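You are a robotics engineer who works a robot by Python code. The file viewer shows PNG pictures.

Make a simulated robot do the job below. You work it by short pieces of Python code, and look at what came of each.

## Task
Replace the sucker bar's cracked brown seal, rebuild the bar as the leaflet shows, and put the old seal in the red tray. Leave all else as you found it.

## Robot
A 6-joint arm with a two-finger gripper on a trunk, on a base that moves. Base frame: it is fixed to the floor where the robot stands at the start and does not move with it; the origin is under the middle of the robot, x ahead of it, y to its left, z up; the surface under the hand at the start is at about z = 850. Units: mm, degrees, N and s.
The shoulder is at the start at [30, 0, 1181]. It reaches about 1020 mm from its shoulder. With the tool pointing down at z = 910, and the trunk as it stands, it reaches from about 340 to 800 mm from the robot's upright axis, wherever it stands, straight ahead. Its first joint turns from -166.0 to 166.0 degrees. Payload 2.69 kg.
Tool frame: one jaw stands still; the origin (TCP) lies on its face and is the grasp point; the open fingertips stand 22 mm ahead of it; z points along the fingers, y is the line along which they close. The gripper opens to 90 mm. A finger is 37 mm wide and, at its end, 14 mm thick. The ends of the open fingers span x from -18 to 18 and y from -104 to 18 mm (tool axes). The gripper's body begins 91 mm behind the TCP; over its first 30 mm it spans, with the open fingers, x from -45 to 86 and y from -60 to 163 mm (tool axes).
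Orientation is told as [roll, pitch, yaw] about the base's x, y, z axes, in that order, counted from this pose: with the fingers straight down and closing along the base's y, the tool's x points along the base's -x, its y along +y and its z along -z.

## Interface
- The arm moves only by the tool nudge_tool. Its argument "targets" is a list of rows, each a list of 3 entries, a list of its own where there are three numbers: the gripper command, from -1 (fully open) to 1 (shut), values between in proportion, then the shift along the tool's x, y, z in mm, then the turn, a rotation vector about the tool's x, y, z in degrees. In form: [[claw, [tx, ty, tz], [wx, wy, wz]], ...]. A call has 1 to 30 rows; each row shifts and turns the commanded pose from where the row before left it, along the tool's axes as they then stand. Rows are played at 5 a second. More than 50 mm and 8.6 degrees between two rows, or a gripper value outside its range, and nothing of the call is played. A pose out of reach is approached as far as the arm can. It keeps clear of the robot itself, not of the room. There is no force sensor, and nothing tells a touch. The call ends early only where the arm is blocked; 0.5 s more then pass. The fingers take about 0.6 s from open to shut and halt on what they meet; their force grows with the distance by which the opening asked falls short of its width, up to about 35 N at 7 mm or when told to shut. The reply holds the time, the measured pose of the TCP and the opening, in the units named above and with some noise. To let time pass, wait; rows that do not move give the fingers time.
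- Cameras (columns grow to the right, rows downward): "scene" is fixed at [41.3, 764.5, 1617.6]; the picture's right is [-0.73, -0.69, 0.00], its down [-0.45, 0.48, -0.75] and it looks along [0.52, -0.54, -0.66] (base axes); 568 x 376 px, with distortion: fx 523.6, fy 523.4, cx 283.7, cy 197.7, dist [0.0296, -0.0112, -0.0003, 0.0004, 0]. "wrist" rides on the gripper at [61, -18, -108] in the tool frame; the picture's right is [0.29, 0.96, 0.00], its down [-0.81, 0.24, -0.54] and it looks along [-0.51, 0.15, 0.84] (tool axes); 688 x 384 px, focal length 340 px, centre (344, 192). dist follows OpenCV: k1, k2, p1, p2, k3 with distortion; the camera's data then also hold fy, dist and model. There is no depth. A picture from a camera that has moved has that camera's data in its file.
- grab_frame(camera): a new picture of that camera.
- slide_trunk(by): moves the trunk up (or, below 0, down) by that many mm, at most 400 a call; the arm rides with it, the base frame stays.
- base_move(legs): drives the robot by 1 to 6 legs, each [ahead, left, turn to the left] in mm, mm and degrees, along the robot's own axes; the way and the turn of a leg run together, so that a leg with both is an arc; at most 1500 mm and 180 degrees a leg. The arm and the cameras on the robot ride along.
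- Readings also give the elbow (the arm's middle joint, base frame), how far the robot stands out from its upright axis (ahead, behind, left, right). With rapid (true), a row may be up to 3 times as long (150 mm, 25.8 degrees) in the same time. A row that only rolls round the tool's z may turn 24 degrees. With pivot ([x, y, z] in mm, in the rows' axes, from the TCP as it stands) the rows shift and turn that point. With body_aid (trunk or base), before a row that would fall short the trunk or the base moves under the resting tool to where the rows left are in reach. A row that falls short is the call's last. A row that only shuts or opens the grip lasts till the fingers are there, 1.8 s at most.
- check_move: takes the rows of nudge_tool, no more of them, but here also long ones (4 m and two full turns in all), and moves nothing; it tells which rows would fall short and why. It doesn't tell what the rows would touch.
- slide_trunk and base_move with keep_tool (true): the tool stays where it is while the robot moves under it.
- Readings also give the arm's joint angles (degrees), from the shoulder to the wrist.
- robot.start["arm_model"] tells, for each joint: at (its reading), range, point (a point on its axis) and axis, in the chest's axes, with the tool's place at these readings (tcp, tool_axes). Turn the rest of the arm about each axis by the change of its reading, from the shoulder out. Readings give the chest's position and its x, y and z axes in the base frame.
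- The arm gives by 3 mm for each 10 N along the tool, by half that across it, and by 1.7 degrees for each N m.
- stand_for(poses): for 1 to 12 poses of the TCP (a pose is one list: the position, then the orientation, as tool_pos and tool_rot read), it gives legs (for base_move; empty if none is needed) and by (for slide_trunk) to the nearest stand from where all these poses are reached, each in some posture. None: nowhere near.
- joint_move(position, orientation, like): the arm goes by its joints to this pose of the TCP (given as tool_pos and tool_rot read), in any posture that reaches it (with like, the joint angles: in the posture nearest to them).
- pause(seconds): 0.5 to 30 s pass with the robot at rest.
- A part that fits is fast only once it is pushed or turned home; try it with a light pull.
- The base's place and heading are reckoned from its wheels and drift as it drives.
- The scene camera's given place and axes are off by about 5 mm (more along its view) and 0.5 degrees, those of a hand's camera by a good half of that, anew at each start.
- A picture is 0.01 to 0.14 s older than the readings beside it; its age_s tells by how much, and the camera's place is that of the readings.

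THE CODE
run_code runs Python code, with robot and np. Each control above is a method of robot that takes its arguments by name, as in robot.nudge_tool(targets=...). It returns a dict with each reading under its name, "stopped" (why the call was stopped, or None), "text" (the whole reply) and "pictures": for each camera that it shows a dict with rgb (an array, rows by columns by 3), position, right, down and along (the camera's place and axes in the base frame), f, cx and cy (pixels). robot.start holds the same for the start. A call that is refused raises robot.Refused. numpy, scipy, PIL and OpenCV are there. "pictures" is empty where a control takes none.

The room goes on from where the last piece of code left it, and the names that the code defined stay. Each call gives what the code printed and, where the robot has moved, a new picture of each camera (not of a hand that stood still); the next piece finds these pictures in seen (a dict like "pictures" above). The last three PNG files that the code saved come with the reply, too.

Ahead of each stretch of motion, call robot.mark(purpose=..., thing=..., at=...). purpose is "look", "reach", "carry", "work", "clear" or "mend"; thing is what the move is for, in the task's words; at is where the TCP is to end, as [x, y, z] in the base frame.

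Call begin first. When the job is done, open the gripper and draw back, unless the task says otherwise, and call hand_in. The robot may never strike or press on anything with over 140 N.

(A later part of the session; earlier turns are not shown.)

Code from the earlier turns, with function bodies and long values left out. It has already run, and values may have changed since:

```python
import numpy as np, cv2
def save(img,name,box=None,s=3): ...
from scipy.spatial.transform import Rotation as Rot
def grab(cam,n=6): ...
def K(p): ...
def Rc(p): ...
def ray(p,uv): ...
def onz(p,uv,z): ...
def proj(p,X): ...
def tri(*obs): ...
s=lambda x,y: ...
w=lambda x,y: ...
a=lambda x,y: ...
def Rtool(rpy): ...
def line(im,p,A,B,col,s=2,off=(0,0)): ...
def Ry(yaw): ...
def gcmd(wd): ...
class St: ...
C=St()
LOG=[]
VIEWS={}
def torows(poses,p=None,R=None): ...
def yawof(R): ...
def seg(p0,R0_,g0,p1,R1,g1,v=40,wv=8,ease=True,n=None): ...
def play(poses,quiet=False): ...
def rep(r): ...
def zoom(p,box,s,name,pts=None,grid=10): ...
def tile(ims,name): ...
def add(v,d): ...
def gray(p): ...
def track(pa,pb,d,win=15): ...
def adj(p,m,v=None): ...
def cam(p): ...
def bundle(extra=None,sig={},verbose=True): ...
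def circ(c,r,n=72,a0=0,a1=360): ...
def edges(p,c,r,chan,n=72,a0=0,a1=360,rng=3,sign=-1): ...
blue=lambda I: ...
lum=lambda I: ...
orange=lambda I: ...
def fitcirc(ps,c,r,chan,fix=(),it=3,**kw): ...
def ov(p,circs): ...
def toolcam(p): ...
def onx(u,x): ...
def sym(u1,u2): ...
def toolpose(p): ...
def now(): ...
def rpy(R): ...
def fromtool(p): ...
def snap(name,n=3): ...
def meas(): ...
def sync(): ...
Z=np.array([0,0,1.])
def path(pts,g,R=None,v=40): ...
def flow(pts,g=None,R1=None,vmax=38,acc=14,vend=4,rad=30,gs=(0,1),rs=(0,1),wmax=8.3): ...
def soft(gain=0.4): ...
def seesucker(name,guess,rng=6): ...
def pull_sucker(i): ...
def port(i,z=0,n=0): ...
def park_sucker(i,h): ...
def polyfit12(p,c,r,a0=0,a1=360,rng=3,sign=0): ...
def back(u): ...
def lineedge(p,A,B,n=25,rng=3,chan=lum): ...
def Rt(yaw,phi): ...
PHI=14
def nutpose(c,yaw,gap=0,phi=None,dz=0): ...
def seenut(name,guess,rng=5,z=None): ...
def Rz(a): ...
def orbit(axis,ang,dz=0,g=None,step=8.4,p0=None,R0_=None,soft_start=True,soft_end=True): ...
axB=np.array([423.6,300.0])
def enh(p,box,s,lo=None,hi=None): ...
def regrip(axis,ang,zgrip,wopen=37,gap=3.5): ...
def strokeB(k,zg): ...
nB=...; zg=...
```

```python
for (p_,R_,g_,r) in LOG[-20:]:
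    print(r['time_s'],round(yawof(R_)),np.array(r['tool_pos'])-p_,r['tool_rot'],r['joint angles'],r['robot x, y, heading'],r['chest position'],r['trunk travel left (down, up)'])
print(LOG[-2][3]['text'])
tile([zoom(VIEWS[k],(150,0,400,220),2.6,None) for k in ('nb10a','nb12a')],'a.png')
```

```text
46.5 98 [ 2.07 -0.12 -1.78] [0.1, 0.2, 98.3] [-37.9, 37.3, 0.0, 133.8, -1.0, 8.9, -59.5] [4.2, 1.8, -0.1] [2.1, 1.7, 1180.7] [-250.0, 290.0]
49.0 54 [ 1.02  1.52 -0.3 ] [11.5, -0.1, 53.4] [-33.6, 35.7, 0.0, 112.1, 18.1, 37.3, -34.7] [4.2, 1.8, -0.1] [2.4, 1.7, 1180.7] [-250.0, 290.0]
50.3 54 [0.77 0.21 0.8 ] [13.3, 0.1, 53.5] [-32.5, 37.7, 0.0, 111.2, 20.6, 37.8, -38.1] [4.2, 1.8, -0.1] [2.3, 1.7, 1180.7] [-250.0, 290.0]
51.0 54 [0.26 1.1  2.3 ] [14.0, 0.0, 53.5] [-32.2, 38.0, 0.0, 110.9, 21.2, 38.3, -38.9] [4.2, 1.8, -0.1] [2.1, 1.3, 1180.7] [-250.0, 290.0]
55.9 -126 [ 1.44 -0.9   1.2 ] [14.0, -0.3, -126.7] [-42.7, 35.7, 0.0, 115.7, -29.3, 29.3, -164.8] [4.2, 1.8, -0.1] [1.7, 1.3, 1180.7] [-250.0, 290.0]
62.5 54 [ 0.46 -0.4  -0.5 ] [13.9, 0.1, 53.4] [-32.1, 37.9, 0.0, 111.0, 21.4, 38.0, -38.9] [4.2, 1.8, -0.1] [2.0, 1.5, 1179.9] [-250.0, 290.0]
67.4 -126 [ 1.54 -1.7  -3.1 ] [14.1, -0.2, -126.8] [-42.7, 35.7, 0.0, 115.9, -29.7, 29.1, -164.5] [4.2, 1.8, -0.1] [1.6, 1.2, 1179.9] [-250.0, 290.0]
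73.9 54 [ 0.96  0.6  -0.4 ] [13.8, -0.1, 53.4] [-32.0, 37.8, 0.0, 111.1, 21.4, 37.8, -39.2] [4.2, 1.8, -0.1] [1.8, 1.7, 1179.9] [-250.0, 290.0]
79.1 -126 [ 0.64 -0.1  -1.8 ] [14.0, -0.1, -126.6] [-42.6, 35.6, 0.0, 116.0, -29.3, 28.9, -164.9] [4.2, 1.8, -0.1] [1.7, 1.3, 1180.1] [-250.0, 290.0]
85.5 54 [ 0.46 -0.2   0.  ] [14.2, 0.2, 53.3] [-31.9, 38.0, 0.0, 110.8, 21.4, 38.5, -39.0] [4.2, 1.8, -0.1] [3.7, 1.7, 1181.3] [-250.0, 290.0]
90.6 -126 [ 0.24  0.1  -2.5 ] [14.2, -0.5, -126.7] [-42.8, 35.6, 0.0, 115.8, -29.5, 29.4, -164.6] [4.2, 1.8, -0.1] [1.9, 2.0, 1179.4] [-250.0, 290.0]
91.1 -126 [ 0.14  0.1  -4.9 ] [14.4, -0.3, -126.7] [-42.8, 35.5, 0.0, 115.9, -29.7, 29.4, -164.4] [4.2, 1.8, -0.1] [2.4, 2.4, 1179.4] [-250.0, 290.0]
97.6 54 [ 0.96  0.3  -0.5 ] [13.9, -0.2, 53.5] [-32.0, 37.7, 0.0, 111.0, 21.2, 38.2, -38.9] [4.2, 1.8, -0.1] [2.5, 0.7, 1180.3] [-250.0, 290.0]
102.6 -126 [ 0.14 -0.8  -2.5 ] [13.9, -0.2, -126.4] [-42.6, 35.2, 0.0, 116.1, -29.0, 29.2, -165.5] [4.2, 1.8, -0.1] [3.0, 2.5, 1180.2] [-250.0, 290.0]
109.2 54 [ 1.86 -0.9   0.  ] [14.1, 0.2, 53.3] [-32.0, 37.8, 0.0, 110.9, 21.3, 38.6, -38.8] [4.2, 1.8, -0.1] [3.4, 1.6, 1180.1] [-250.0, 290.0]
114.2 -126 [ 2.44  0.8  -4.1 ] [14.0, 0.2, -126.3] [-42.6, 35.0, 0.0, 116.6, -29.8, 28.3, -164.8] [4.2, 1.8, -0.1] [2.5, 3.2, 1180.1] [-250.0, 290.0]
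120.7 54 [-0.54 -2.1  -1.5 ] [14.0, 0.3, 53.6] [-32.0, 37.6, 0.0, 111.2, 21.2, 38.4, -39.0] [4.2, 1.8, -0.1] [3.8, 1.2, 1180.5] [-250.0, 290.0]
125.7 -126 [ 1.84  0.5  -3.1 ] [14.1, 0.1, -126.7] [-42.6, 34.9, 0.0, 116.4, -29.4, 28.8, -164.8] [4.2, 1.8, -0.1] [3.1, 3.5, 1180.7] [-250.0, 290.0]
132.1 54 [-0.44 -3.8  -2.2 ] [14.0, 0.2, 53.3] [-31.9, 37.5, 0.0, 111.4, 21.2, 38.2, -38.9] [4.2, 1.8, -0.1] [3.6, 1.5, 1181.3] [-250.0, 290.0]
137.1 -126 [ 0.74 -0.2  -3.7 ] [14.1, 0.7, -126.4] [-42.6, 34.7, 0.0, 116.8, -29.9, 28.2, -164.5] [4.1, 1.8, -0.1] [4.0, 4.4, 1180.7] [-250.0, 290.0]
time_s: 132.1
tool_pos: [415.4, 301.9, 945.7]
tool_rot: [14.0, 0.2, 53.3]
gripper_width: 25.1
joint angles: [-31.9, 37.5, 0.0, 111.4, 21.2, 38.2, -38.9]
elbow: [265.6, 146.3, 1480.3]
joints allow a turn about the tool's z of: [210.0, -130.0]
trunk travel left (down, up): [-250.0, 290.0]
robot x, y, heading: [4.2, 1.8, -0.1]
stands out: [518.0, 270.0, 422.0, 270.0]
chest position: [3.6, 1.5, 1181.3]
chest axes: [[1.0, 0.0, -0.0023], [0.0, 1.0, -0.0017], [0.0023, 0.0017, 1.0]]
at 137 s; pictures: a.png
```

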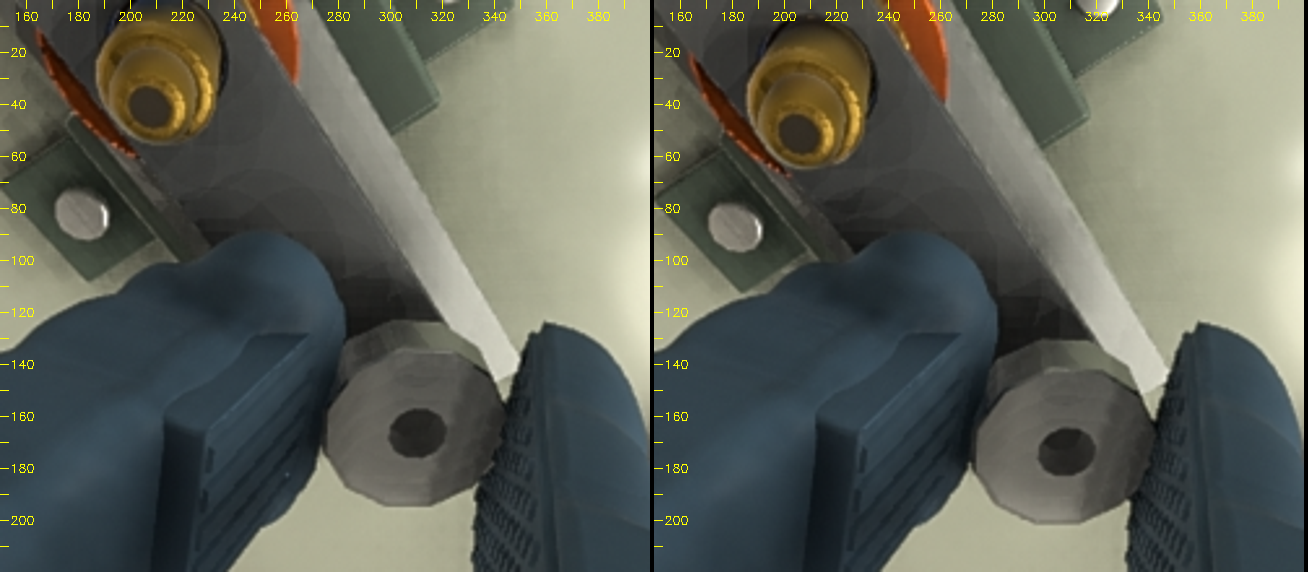

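```python
def findhole(p,guess,rad=16):
    u=proj(p,guess)[0]; I=cv2.GaussianBlur(lum(p['rgb']).astype(np.float32),(0,0),0.7)
    yy,xx=np.mgrid[:I.shape[0],:I.shape[1]]; best=None
    k_in=((np.mgrid[-20:21,-20:21]**2*np.array([1/9.5**2,1/10.5**2])[:,None,None]).sum(0)); ring=((k_in>1.35)&(k_in<2.6)).astype(np.float32); inn=((k_in<0.95)&(k_in>0.5)).astype(np.float32)
    sc=cv2.filter2D(I,-1,ring/ring.sum()-inn/inn.sum()); sc[(xx-u[0])**2+(yy-u[1])**2>rad**2]=-99
    j,i=np.unravel_index(np.argmax(sc),sc.shape); return np.array([i+.5,j+.5])
def seenut(name,rel=(0,-10,11.8),rad=16,yaw=None):
    p=snap(name); t,R=meas(); Y=Ry(yawof(C.R) if yaw is None else yaw); g=t+Y@np.array(rel); q=cam(p)
    g=onz(q,findhole(q,g,rad),g[2])
    x,e,n=fitcirc([q],g,4.25,lum,fix='zr',rng=2.5,sign=1,n=36)
    c=polyfit12(q,x[:3],13.5,rng=2.5); h=Y.T@(x[:3]-t)
    print(name,'hole',x[:3],round(e,2),n,'rel',h,'poly',Y.T@(c[0]-t),c[1:]); return x[:3],h,c
C.p=C.p+np.array([-1.3,-4.3,-2.0])
robot.mark(purpose='mend',thing='nut at the closed end: ease the side load and re-centre',at=[431.4,294.3,949])
q0=np.array([431.4,294.3,949.0]); yv=Ry(233.7)[:,1]
play([(q0,C.R,C.g),(q0,C.R,gcmd(37)),(q0+3.5*yv+Z*0.5,C.R,gcmd(37))]); print(C.last['chest position'])
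c,h,_=seenut('nb13',(0,-13,12))
```

```text
t 138.4 cmd [434.22 292.23 949.5 ] -126.3 | meas [435.0, 292.2, 947.4] [14.0, -0.1, -126.3] d [ 0.78 -0.03 -2.1 ] w 37.0
[1.9, 2.7, 1181.3]
nb13 hole [424.32 298.71 935.4 ] 0.06 36 rel [ -1.08 -12.46  12.  ] poly [ -1.2  -12.38  12.  ] (np.float64(13.24), np.float64(1.5), 0.12)
at 138 s; pictures: scene, wrist
```

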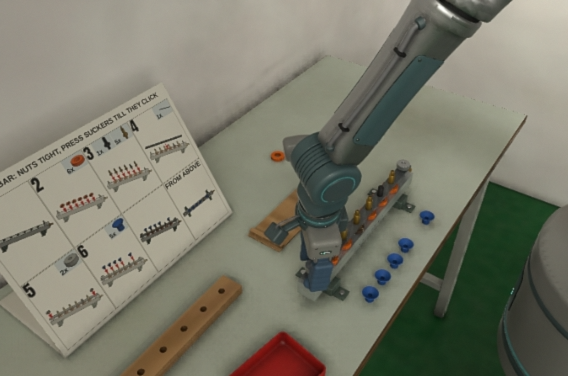

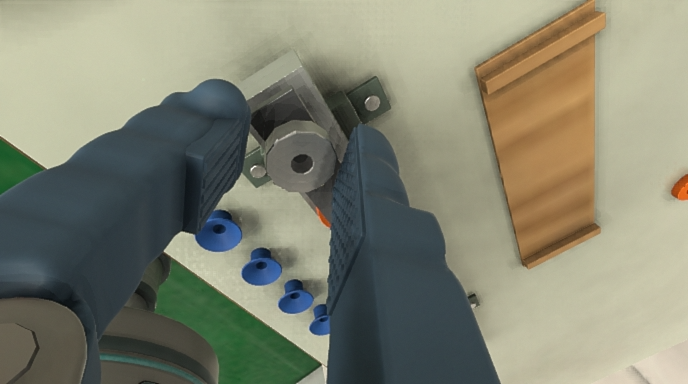

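```python
RELG=np.array([-0.2,-9.2]); AXC=np.array([0.4,-0.4])
def Yc(): return Ry(yawof(C.R))
def xy(v): return np.array([v[0],v[1],0.])
def swing(axis,ang,z):
    q=C.p.copy(); play(orbit(axis,ang,dz=z-q[2],g=gcmd(37)),quiet=True)
def close_on_nut(name,ztop,dep=11.3):
    t,R=meas(); C.p[2]+=0.7*(t[2]-C.p[2])
    c,h,pl=seenut(name,(0,-12.5,C.p[2]-ztop))
    q=C.p+Yc()@xy(h[:2]-RELG); q[2]=ztop+dep
    assert np.linalg.norm(q-C.p)<8
    play([(q,C.R,gcmd(32)),(q,C.R,gcmd(16))]); assert 24<C.last['gripper_width']<29
    return (q+Yc()@xy(RELG+AXC))[:2]
def let_go(z,gap=3.5):
    q0=C.p.copy(); q0[2]=z
    play([(q0,C.R,C.g),(q0,C.R,gcmd(37)),(q0+gap*Yc()[:,1]+Z*0.5,C.R,gcmd(37))],quiet=True)
def studgap(name):
    VIEWS[name]=dict(VIEWS[name]); return enh(VIEWS[name],(290,146,330,184),8,20,90)
def unscrew(name,axis,ztop,ang,pull=4.2):
    swing(axis,-ang,ztop+12.5)
    ax=close_on_nut(name+'a',ztop); z0=meas()[0][2]
    play(orbit(ax,ang,dz=pull)); print('chest',C.last['chest position'],'rise',meas()[0][2]-z0)
    snap(name+'b',8); return ax,meas()[0][2]-C.p[2]
C.p[2]-=1.8; ztop=937.3
ax=(C.p+Yc()@xy(h[:2]+[0.8,-0.3]))[:2]
robot.mark(purpose='work',thing='nut at the closed end: unscrew',at=[431.4,294.3,952])
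ax,dz=unscrew('nb14',ax,ztop,180); nB+=1; ztop+=0.7
tile([studgap(k) for k in ('nb12b','nb14a','nb14b')],'a.png')
```

```text
nb14a hole [424.37 299.61 937.36] 0.02 36 rel [ -0.64 -11.66  12.64] poly [ -0.32 -11.85  12.64] (np.float64(13.61), np.float64(1.1), 0.06)
t 144.3 cmd [415.57 305.78 948.6 ] 53.7 | meas [416.9, 305.1, 948.4] [13.9, 0.3, 53.3] d [ 1.33 -0.68 -0.2 ] w 24.9
t 149.3 cmd [430.81 294.09 952.8 ] -126.3 | meas [431.9, 292.9, 954.0] [14.2, -0.1, -126.5] d [ 1.09 -1.19  1.2 ] w 24.9
chest [1.7, 2.4, 1180.2] rise 5.600000000000023
at 149 s; pictures: scene, wrist, a.png
```

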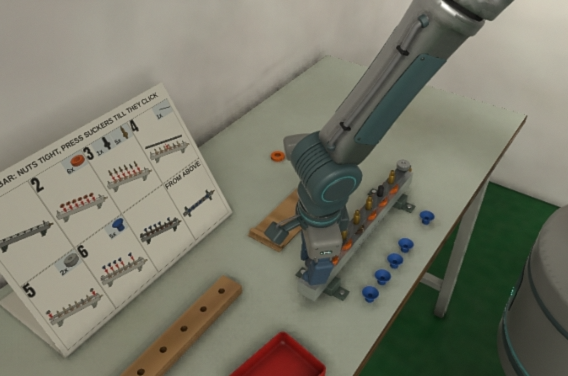

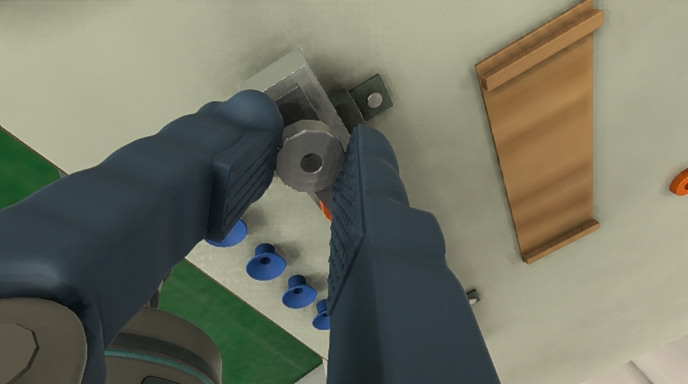

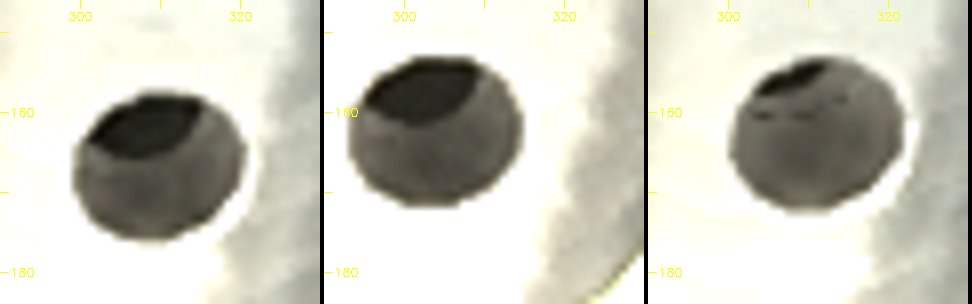

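```python
NPARK={'B':port(6+70/48,850.0+11,-90),'A':port(1-62/48,850.6+11,-88)}
def park_nut(k,yaw,rel=(-0.2,-9.2,11.2)):
    R=Rt(yaw,PHI); tgt=NPARK[k]-Ry(yaw)@np.array(rel)
    robot.mark(purpose='carry',thing='nut to the table',at=tgt.tolist())
    up=C.p+Z*26
    play(flow([up,[tgt[0],tgt[1],up[2]-6],tgt+Z*4],R1=R,rad=[12,40],rs=(0.1,0.88),vend=3))
    t,_=meas(); C.p=C.p+0.7*(t-C.p); q=C.p.copy(); q[2]=tgt[2]-0.3
    play(seg(C.p,R,C.g,q,R,C.g,n=2))
    return q
q=park_nut('B',143.7)
c,h,pl=seenut('nBp',(0,-9.2,11.2))
zoom(cam('nBp'),(200,60,420,240),5,'a.png');
```

```text
t 152.5 cmd [327.46 294.39 876.2 ] 143.7 | meas [329.5, 293.2, 877.2] [14.1, 0.5, 143.6] d [ 2.04 -1.19  1.  ] w 24.9
t 153.1 cmd [328.89 293.56 871.9 ] 143.7 | meas [329.0, 293.3, 877.1] [13.9, 0.6, 143.7] d [ 0.11 -0.26  5.2 ] w 24.9
nBp hole [334.63 300.3  865.9 ] 0.17 33 rel [ 0.39 -8.97 11.2 ] poly [-0.05 -9.43 11.2 ] (np.float64(13.0), np.float64(1.3), 0.08)
at 153 s; pictures: scene, wrist, a.png
```

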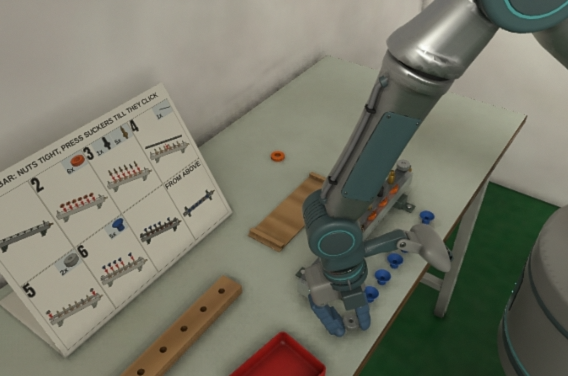

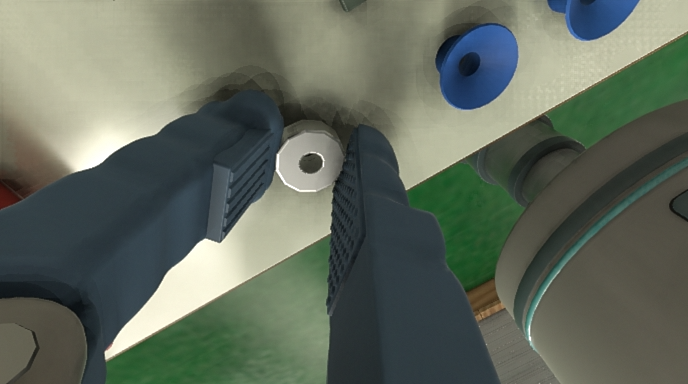

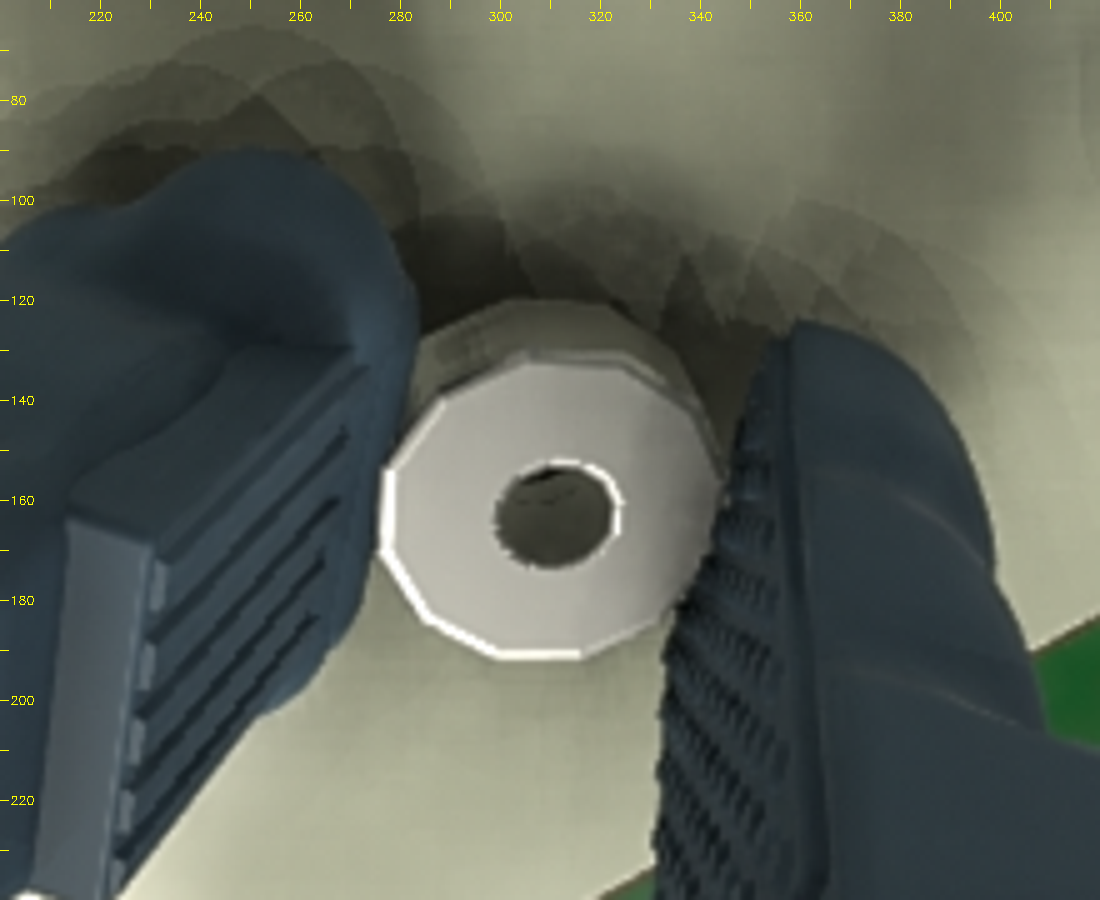

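```python
robot.mark(purpose='clear',thing='nut on the table',at=(C.p+Z*30).tolist())
q0=C.p.copy(); q0[2]=876.6
play([(q0,C.R,C.g),(q0,C.R,gcmd(36)),(q0+3*Yc()[:,1]+Z*1,C.R,gcmd(36))])
c,h,pl=seenut('nBr',(0,-12.2,meas()[0][2]-866)); NSET={'B':c}
t,_=meas(); C.p=C.p+0.7*(t-C.p)
def flow2(pts,yaw1,phi1,g,rs=(0.08,0.92),**kw):
    "like flow, for turns over 180 degrees: yaw and lean are interpolated apart"
    y0=C.yaw; e=rpy(Rz(-y0)@C.R); ph0=e[0]
    big=abs(yaw1-y0)+abs(phi1-ph0)*0.5
    ps=flow(pts,g=g,R1=Rz(min(big,170))@C.R,rs=rs,wmax=8.2*min(big,170)/max(big,1e-6),**kw)
    out=[]
    for (q,R,g_) in ps:
        f=np.linalg.norm(Rot.from_matrix(R@C.R.T).as_rotvec(degrees=True))/max(min(big,170),1e-6)
        out.append((q,Rt(y0+(yaw1-y0)*f,ph0+(phi1-ph0)*f),g_))
    return out
C.yaw=143.7
NA=np.array([475.3,-46.2,932.3])
q,R=nutpose(NA,-126.3,gap=3.5,dz=12)
robot.mark(purpose='reach',thing='nut at the inlet end',at=(q-Z*12).tolist())
up=C.p+Z*60
ps=flow2([up,[up[0]+25,up[1]-50,1005],[q[0],q[1]+10,1005],q],-126.3,PHI,gcmd(37),rad=[30,60,25]); print(len(ps))
print(robot.check_move(targets=torows(ps[1::2]+ps[-1:]))['text'])
```

```text
t 154.1 cmd [327.11 291.14 877.6 ] 143.7 | meas [327.8, 291.7, 877.8] [13.9, 0.2, 143.5] d [0.69 0.56 0.2 ] w 35.8
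nBr hole [335.01 301.36 866.  ] 0.27 36 rel [  0.09 -12.05  11.8 ] poly [  0.24 -12.13  11.8 ] (np.float64(12.8), np.float64(1.4), 0.05)
40
every row is in reach
at 154 s; pictures: scene, wrist
```

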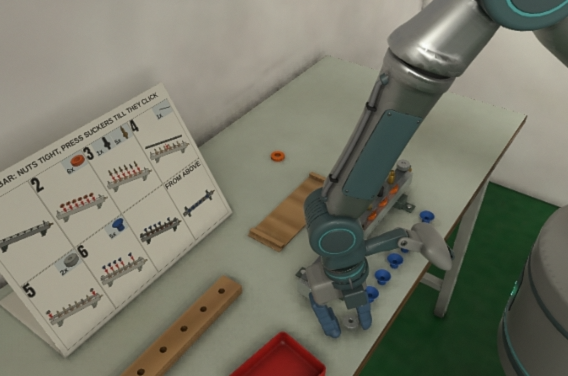

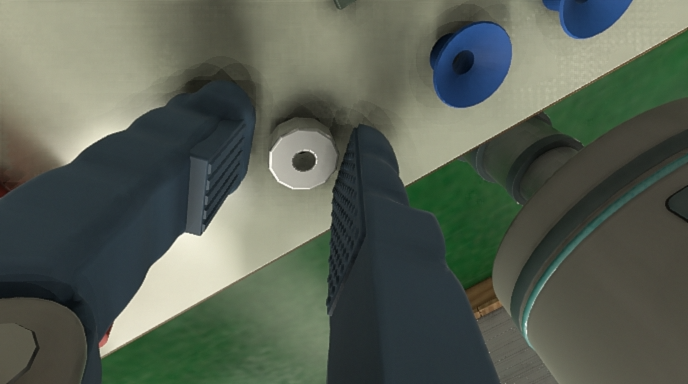

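```python
k=int(np.argmin([abs(yawof(R_)-0) for _,R_,_ in ps[:30]]))+1
play(ps[:k]); snap('mid1',5)
play(ps[k:]); C.yaw=-126.3
c,h,pl=seenut('na0',(0,-13,meas()[0][2]-932.3))
zoom(cam('mid1'),(0,0,688,384),2,'a.png',grid=20); zoom(cam('na0'),(200,40,420,240),5,'b.png');
```

```text
t 158.8 cmd [ 404.62  129.98 1005.  ] 0.0 | meas [402.7, 129.3, 1006.3] [14.0, -0.1, -0.3] d [-1.92 -0.68  1.3 ] w 35.8
t 163.1 cmd [485.7  -53.84 955.3 ] -126.3 | meas [484.2, -54.6, 958.6] [14.2, 0.1, -126.7] d [-1.5  -0.76  3.3 ] w 36.9
na0 hole [475.6  -47.47 932.3 ] 0.04 36 rel [  0.65 -11.15  26.3 ] poly [  0.88 -11.21  26.3 ] (np.float64(13.63), np.float64(24.1), 0.12)
at 163 s; pictures: scene, wrist, a.png, b.png
```

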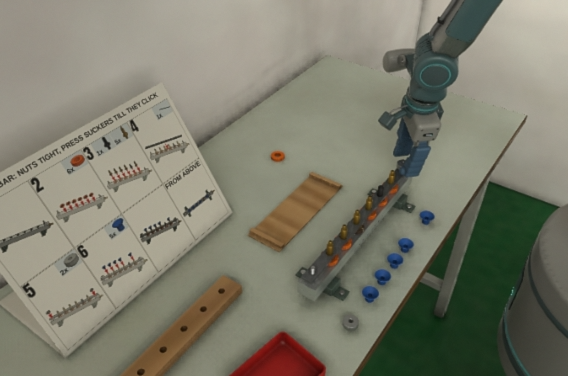

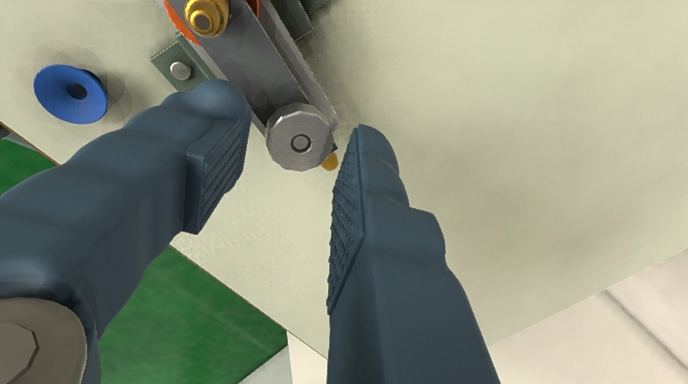

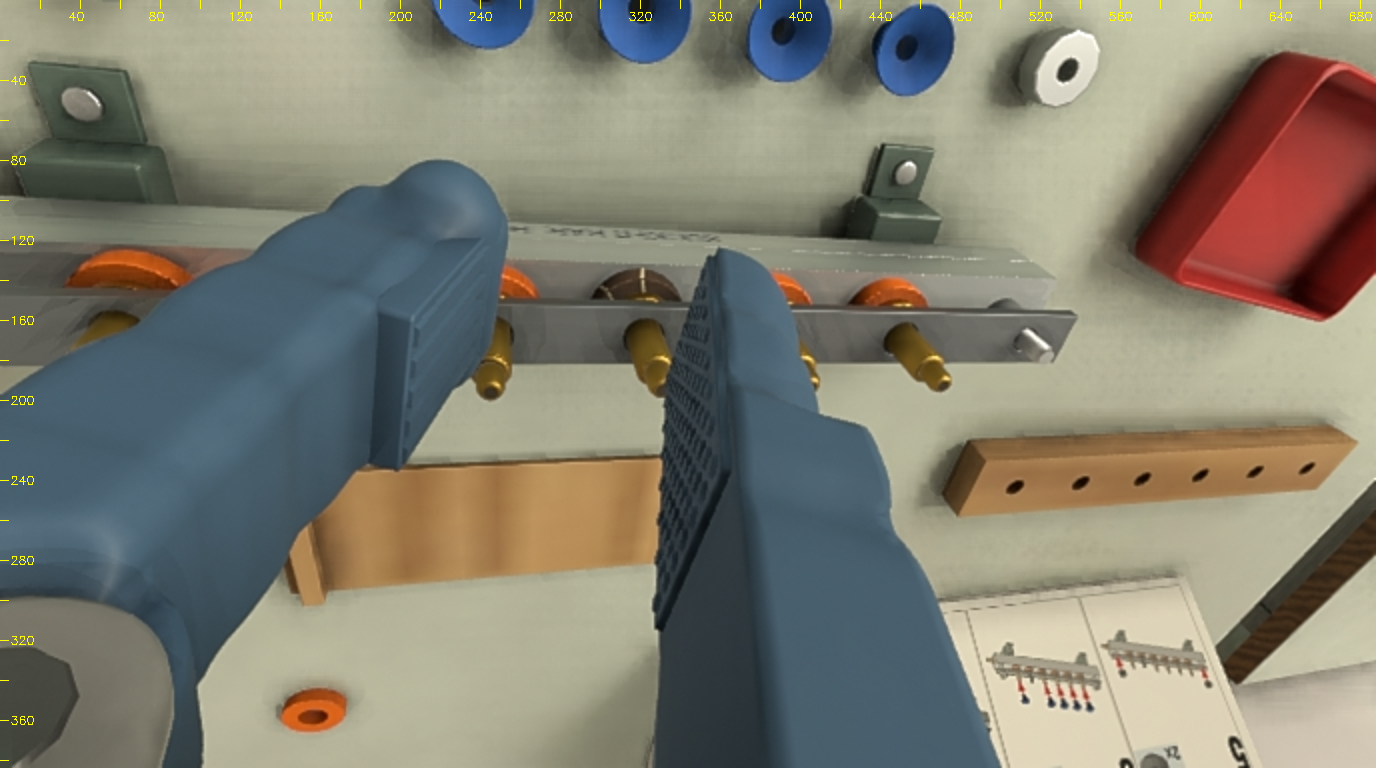

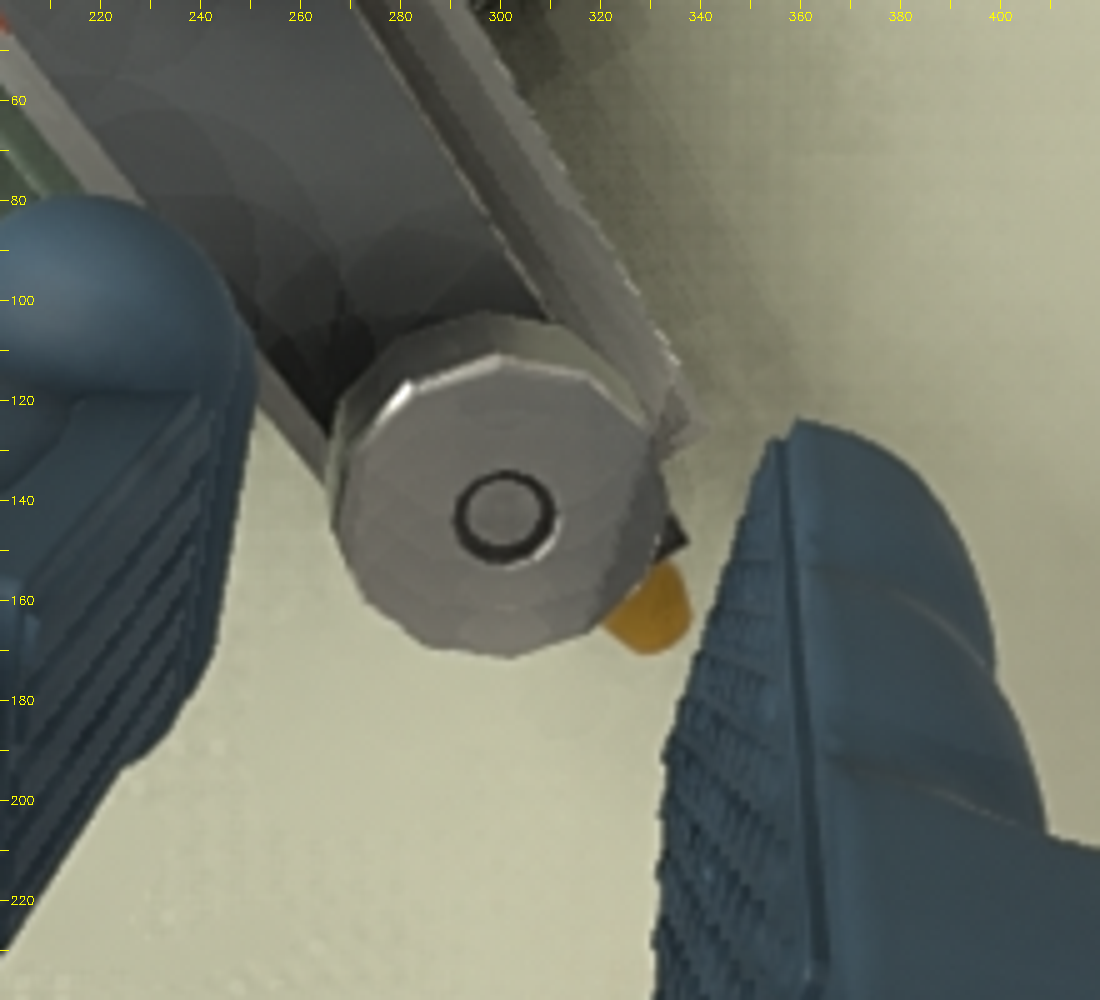

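```python
def play(poses,quiet=False,rapid=False):
    r=None
    for i in range(0,len(poses),30):
        ch=poses[i:i+30]
        r=robot.nudge_tool(targets=torows(ch),rapid=True) if rapid else robot.nudge_tool(targets=torows(ch))
        C.p,C.R,C.g=ch[-1][0].copy(),ch[-1][1].copy(),ch[-1][2]; C.last=r
        LOG.append((C.p.copy(),C.R.copy(),C.g,{k:v for k,v in r.items() if k!='pictures'}))
        if r['stopped']:
            print('STOPPED',r['stopped'],r['text']); raise RuntimeError('stopped')
    if not quiet: rep(r)
    return r
t,_=meas(); C.p=C.p+0.8*(t-C.p)
q=C.p+Yc()@xy(h[:2]-[-0.2,-12.0]); q[2]=932.3+11.5
play(seg(C.p,C.R,C.g,q,C.R,C.g,n=3))
ztop=932.3
ax=close_on_nut('na1',ztop,dep=10.5); z0=meas()[0][2]
o=orbit(ax,270,dz=1.5,step=10)
robot.mark(purpose='work',thing='nut at the inlet end: unscrew',at=o[-1][0].tolist())
play(o,rapid=True); print(C.last['chest position'],C.last['joint angles'])
c,h,pl=seenut('na1b',(0,-9.2,10.5)); turnA=270
tile([studgap(k) for k in ('na1','na1b')],'a.png')
```

```text
t 164.0 cmd [485.69 -54.26 943.8 ] -126.3 | meas [483.6, -54.7, 944.3] [14.0, 0.2, -126.6] d [-2.09 -0.44  0.5 ] w 35.7
na1 hole [474.14 -47.04 932.45] 0.07 36 rel [  0.57 -12.16  11.85] poly [  0.81 -12.2   11.85] (np.float64(13.37), np.float64(23.8), 0.09)
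t 164.8 cmd [483.76 -51.89 942.8 ] -126.3 | meas [482.4, -53.3, 943.7] [14.3, 0.3, -126.7] d [-1.36 -1.41  0.9 ] w 26.4
t 170.9 cmd [470.3  -53.66 944.3 ] 143.7 | meas [469.2, -55.8, 945.1] [13.7, 0.3, 143.5] d [-1.1  -2.14  0.8 ] w 26.4
[2.8, -0.1, 1181.5] [1.0, 34.6, 0.0, 118.2, -19.3, 36.6, -127.8]
na1b hole [475.57 -47.77 934.6 ] 0.21 36 rel [  0.39 -10.24  10.5 ] poly [  0.15 -10.58  10.5 ] (np.float64(12.78), np.float64(24.8), 0.09)
at 171 s; pictures: scene, wrist, a.png
```

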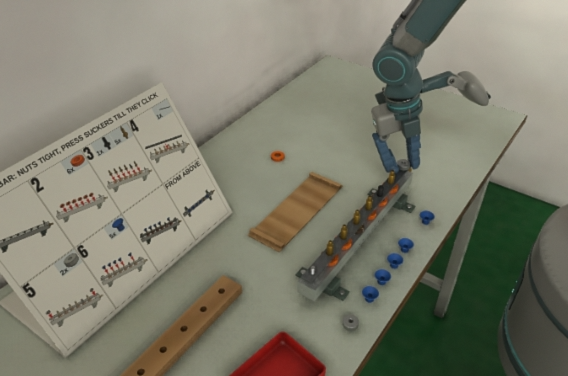

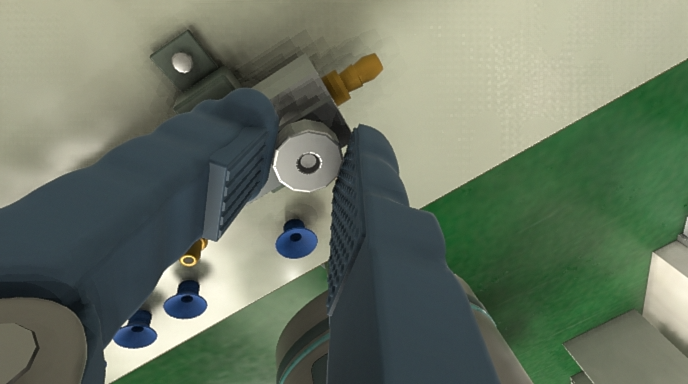

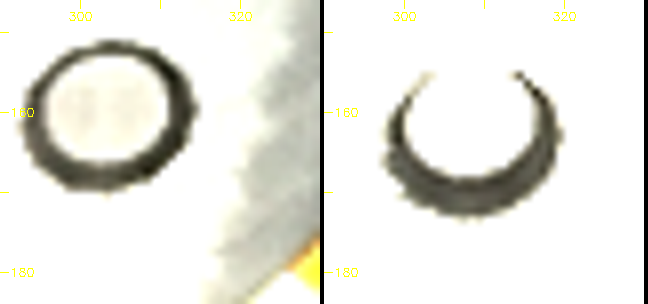

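```python
RELG=np.array([0.0,-9.8]); AXC=np.array([0.1,-0.1])
def swing(axis,ang,z):
    q=C.p.copy(); play(orbit(axis,ang,dz=z-q[2],g=gcmd(37),step=12),quiet=True,rapid=True)
def unscrew(name,axis,ztop,ang,pull=1.5):
    let_go(C.p[2]-0.3 if pull<2 else C.p[2]-0.3)
    swing(axis,-ang,ztop+11.8)
    ax=close_on_nut(name+'a',ztop,dep=10.5); z0=meas()[0][2]
    play(orbit(ax,ang,dz=pull,step=10),rapid=True); print('chest',C.last['chest position'],'rise',round(meas()[0][2]-z0,1))
    snap(name+'b',5); return ax
for k in (2,3):
    ztop=932.3+1.45*turnA/360
    robot.mark(purpose='work',thing='nut at the inlet end: unscrew',at=C.p.tolist())
    ax=unscrew(f'na{k}',ax,ztop,270); turnA+=270
tile([enh(VIEWS[k],(290,146,330,184),8) for k in ('na1b','na2b','na3b')],'a.png')
```

```text
na2a hole [474.33 -47.01 933.18] 0.04 36 rel [  1.34 -11.    11.32] poly [  1.59 -10.98  11.32] (np.float64(13.57), np.float64(24.8), 0.12)
t 178.4 cmd [486.41 -52.17 943.89] -126.3 | meas [482.9, -54.0, 943.8] [13.9, -0.3, -126.0] d [-3.51 -1.83 -0.09] w 26.8
t 184.5 cmd [472.55 -54.15 945.39] 143.7 | meas [467.5, -55.1, 945.5] [14.1, -0.1, 143.7] d [-5.05 -0.95  0.11] w 26.8
chest [-0.2, 0.5, 1181.4] rise 1.7
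na3a hole [473.49 -47.94 934.36] 0.06 36 rel [ -2.53 -15.53  11.54] poly [ -2.27 -15.63  11.54] (np.float64(13.5), np.float64(10.2), 0.11)
t 192.2 cmd [483.12 -52.88 944.97] -126.3 | meas [481.9, -53.6, 943.9] [14.4, 0.1, -126.5] d [-1.22 -0.72 -1.07] w 26.0
t 198.4 cmd [469.26 -54.86 946.47] 143.7 | meas [468.4, -54.3, 946.0] [13.9, 0.2, 143.5] d [-0.86  0.56 -0.47] w 24.8
chest [2.5, 0.7, 1181.8] rise 2.1
at 198 s; pictures: scene, wrist, a.png
```

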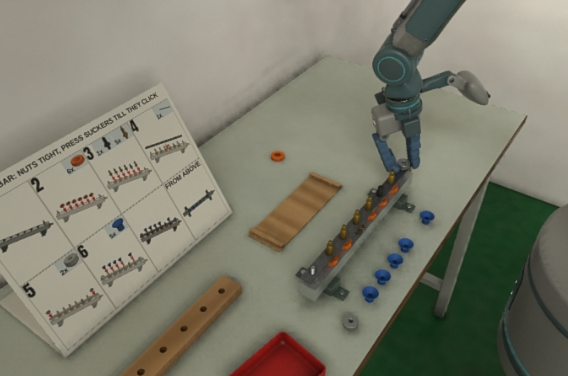

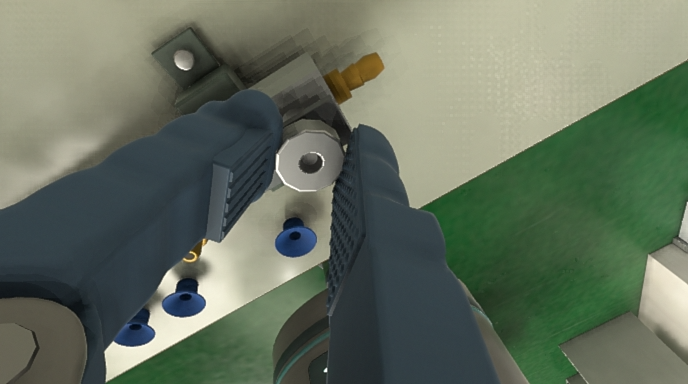

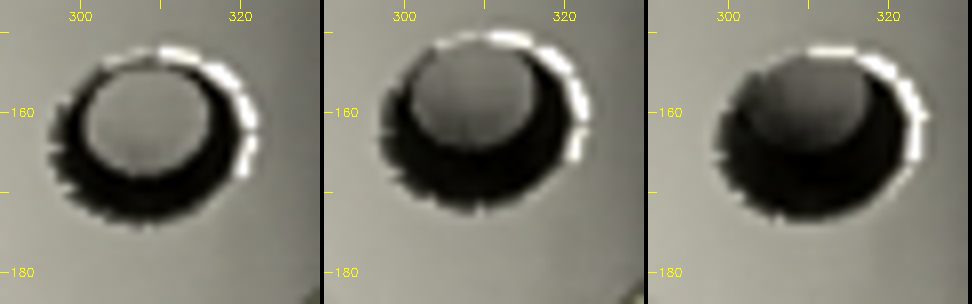

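```python
def swing(axis,ang,z):
    q=C.p.copy(); o=orbit(axis,ang,dz=z-q[2],g=gcmd(37),step=10.3); play(o+o[-1:]*2,quiet=True,rapid=True)
def close_on_nut(name,ztop,dep=11.3,axis=None):
    t,R=meas(); C.p[2]+=0.6*(t[2]-C.p[2])
    c,h,pl=seenut(name,(0,-12.5,0.5*(C.p[2]+t[2])-ztop))
    new=(C.p+Yc()@xy(h[:2]+AXC))[:2]
    ax=new if axis is None else 0.4*np.array(axis)+0.6*new
    q=xy(ax)-Yc()@xy(RELG+AXC); q[2]=ztop+dep
    assert np.linalg.norm(q-C.p)<8
    play([(q,C.R,gcmd(32)),(q,C.R,gcmd(16))]); assert 24<C.last['gripper_width']<29
    print('axis',ax); return ax
def unscrew(name,axis,ztop,ang,pull=1.5):
    let_go(C.p[2]-0.3)
    swing(axis,-ang,ztop+11.8)
    ax=close_on_nut(name+'a',ztop,dep=10.5,axis=axis); z0=meas()[0][2]
    play(orbit(ax,ang,dz=pull,step=10),rapid=True); print('chest',C.last['chest position'],'rise',round(meas()[0][2]-z0,1))
    snap(name+'b',5); return ax
turnA-=15
for k in (4,5):
    ztop=932.3+1.45*turnA/360
    robot.mark(purpose='work',thing='nut at the inlet end: unscrew',at=C.p.tolist())
    ax=unscrew(f'na{k}',ax,ztop,270); turnA+=270
tile([enh(VIEWS[k],(290,146,330,184),8) for k in ('na3b','na4b','na5b')],'a.png')
```

```text
na4a hole [474.98 -46.24 935.5 ] 0.07 36 rel [  0.01 -12.93  11.8 ] poly [  0.26 -12.92  11.8 ] (np.float64(13.35), np.float64(1.5), 0.08)
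t 207.1 cmd [483.3  -53.01 946.  ] -126.3 | meas [482.4, -52.6, 947.1] [14.2, -0.1, -126.7] d [-0.9   0.41  1.1 ] w 24.7
axis [475.38 -47.07]
t 213.3 cmd [469.44 -54.99 947.5 ] 143.7 | meas [469.5, -54.0, 947.3] [13.8, 0.0, 143.5] d [ 0.06  0.99 -0.2 ] w 24.7
chest [3.0, 0.5, 1181.7] rise 0.2
na5a hole [476.08 -46.44 937.05] 0.07 36 rel [ -0.46 -13.21  13.65] poly [ -0.17 -13.29  13.65] (np.float64(13.52), np.float64(0.9), 0.13)
t 221.7 cmd [483.18 -53.26 947.09] -126.3 | meas [483.4, -53.2, 948.0] [14.3, 0.0, -126.5] d [0.22 0.06 0.91] w 25.0
axis [475.26 -47.32]
t 227.8 cmd [469.32 -55.24 948.59] 143.7 | meas [469.5, -54.7, 948.5] [13.9, 0.2, 143.4] d [ 0.18  0.54 -0.09] w 25.0
chest [4.9, -0.8, 1181.0] rise 0.5
at 228 s; pictures: scene, wrist, a.png
```

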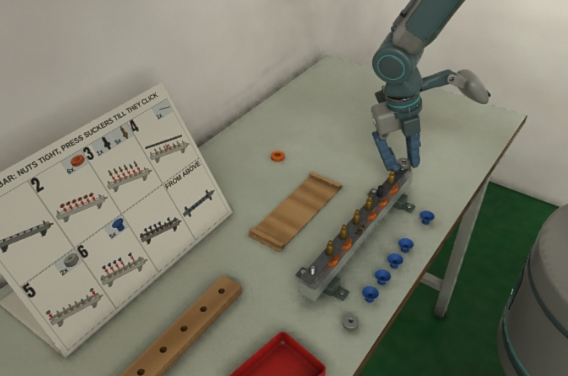

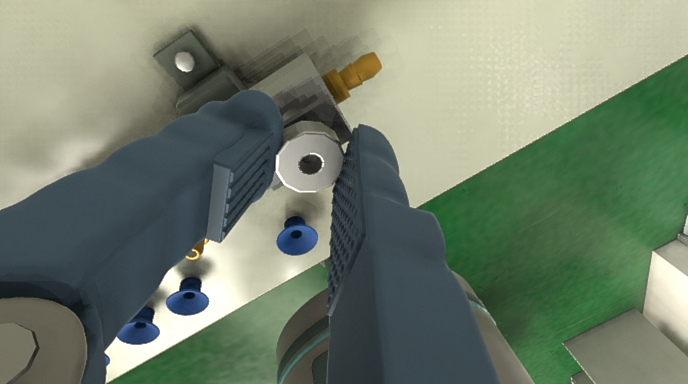

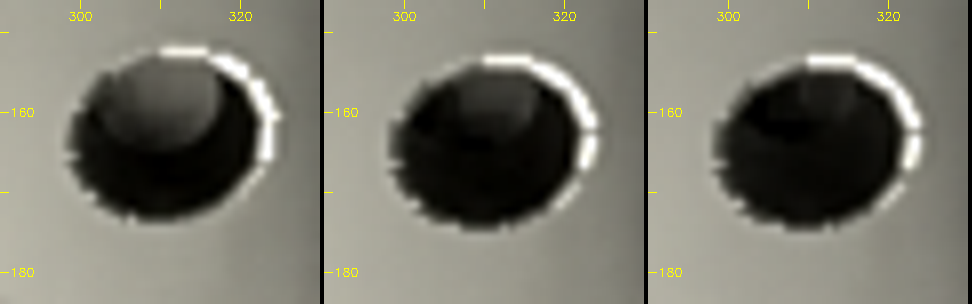

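```python
ztop=932.3+1.45*turnA/360
robot.mark(purpose='work',thing='nut at the inlet end: unscrew',at=C.p.tolist())
ax=unscrew('na6',ax,ztop,270,pull=5); turnA+=270
tile([enh(VIEWS[k],(290,146,330,184),8,15,70) for k in ('na5b','na6a','na6b')],'a.png')
```

```text
na6a hole [473.98 -47.91 937.94] 0.06 36 rel [ -0.32 -12.58  12.86] poly [ -0.   -12.67  12.86] (np.float64(13.44), np.float64(1.4), 0.08)
t 235.7 cmd [483.41 -53.67 948.18] -126.3 | meas [482.6, -53.1, 948.0] [14.1, 0.1, -126.4] d [-0.81  0.57 -0.18] w 24.6
axis [475.49 -47.73]
t 241.8 cmd [469.55 -55.65 953.18] 143.7 | meas [469.8, -54.8, 951.9] [13.8, 0.3, 143.6] d [ 0.25  0.85 -1.28] w 24.6
chest [4.7, -0.5, 1181.1] rise 3.9
at 242 s; pictures: scene, wrist, a.png
```

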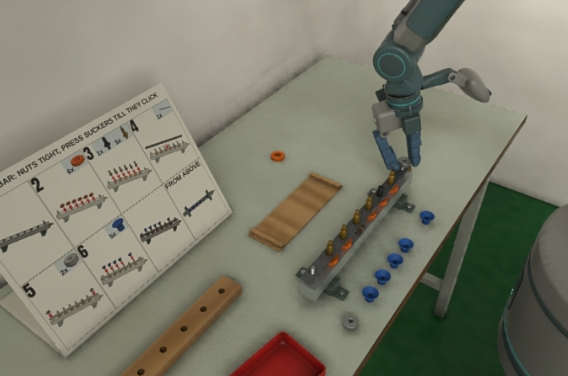

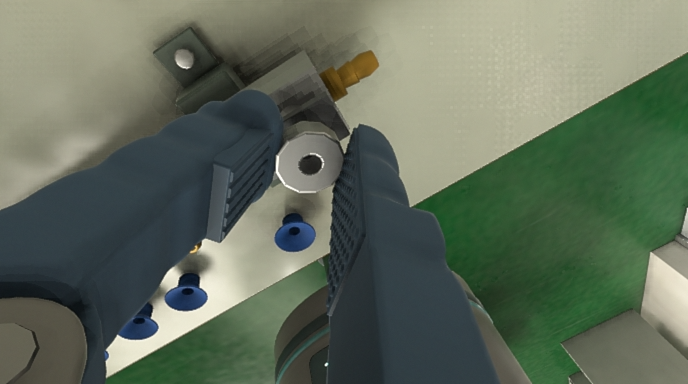

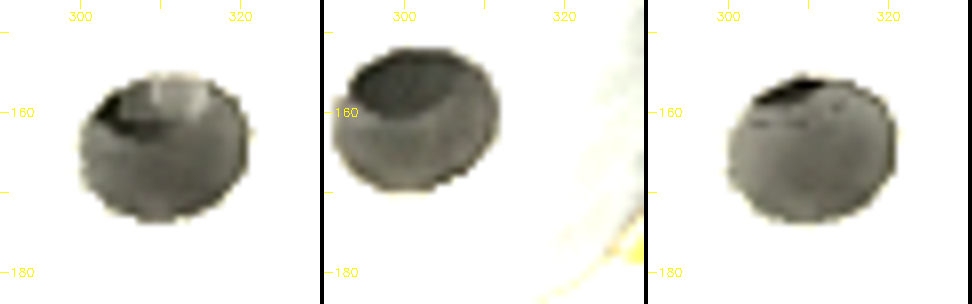

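```python
NPARK['A'][2]=866.3
q=park_nut('A',113.7,rel=(-0.2,-9.2,10.5))
t,_=meas(); print(t)
robot.mark(purpose='clear',thing='nut on the table',at=(C.p+Z*30).tolist())
q0=C.p.copy(); q0[2]=max(q0[2],t[2]-0.7)
play([(q0,C.R,gcmd(36)),(q0+3*Yc()[:,1]+Z*1,C.R,gcmd(36))])
c,h,pl=seenut('nAr',(0,-12.2,meas()[0][2]-866.3)); NSET['A']=c; C.yaw=113.7
zoom(cam('mid1'),(400,110,560,210),8,'a.png'); zoom(cam('mid1'),(280,110,380,210),10,'b.png');zoom(cam('mid1'),(130,220,230,380),6,'c.png');
```

```text
t 243.8 cmd [380.76 -69.68 880.8 ] 113.7 | meas [380.3, -69.7, 879.0] [13.9, 0.2, 113.3] d [-0.46 -0.02 -1.8 ] w 24.6
t 244.4 cmd [380.44 -69.69 876.5 ] 113.7 | meas [380.9, -69.7, 876.6] [13.9, 0.2, 113.3] d [ 0.46 -0.01  0.1 ] w 24.6
[380.9 -69.7 876.6]
t 245.7 cmd [377.69 -70.9  877.5 ] 113.7 | meas [378.3, -70.3, 878.2] [13.8, 0.1, 113.4] d [0.61 0.6  0.7 ] w 35.9
nAr hole [389.15 -64.5  866.3 ] 0.28 36 rel [ -0.95 -12.27  11.9 ] poly [ -0.85 -12.13  11.9 ] (np.float64(12.68), np.float64(0.5), 0.06)
at 246 s; pictures: scene, wrist, a.png, b.png, c.png
```

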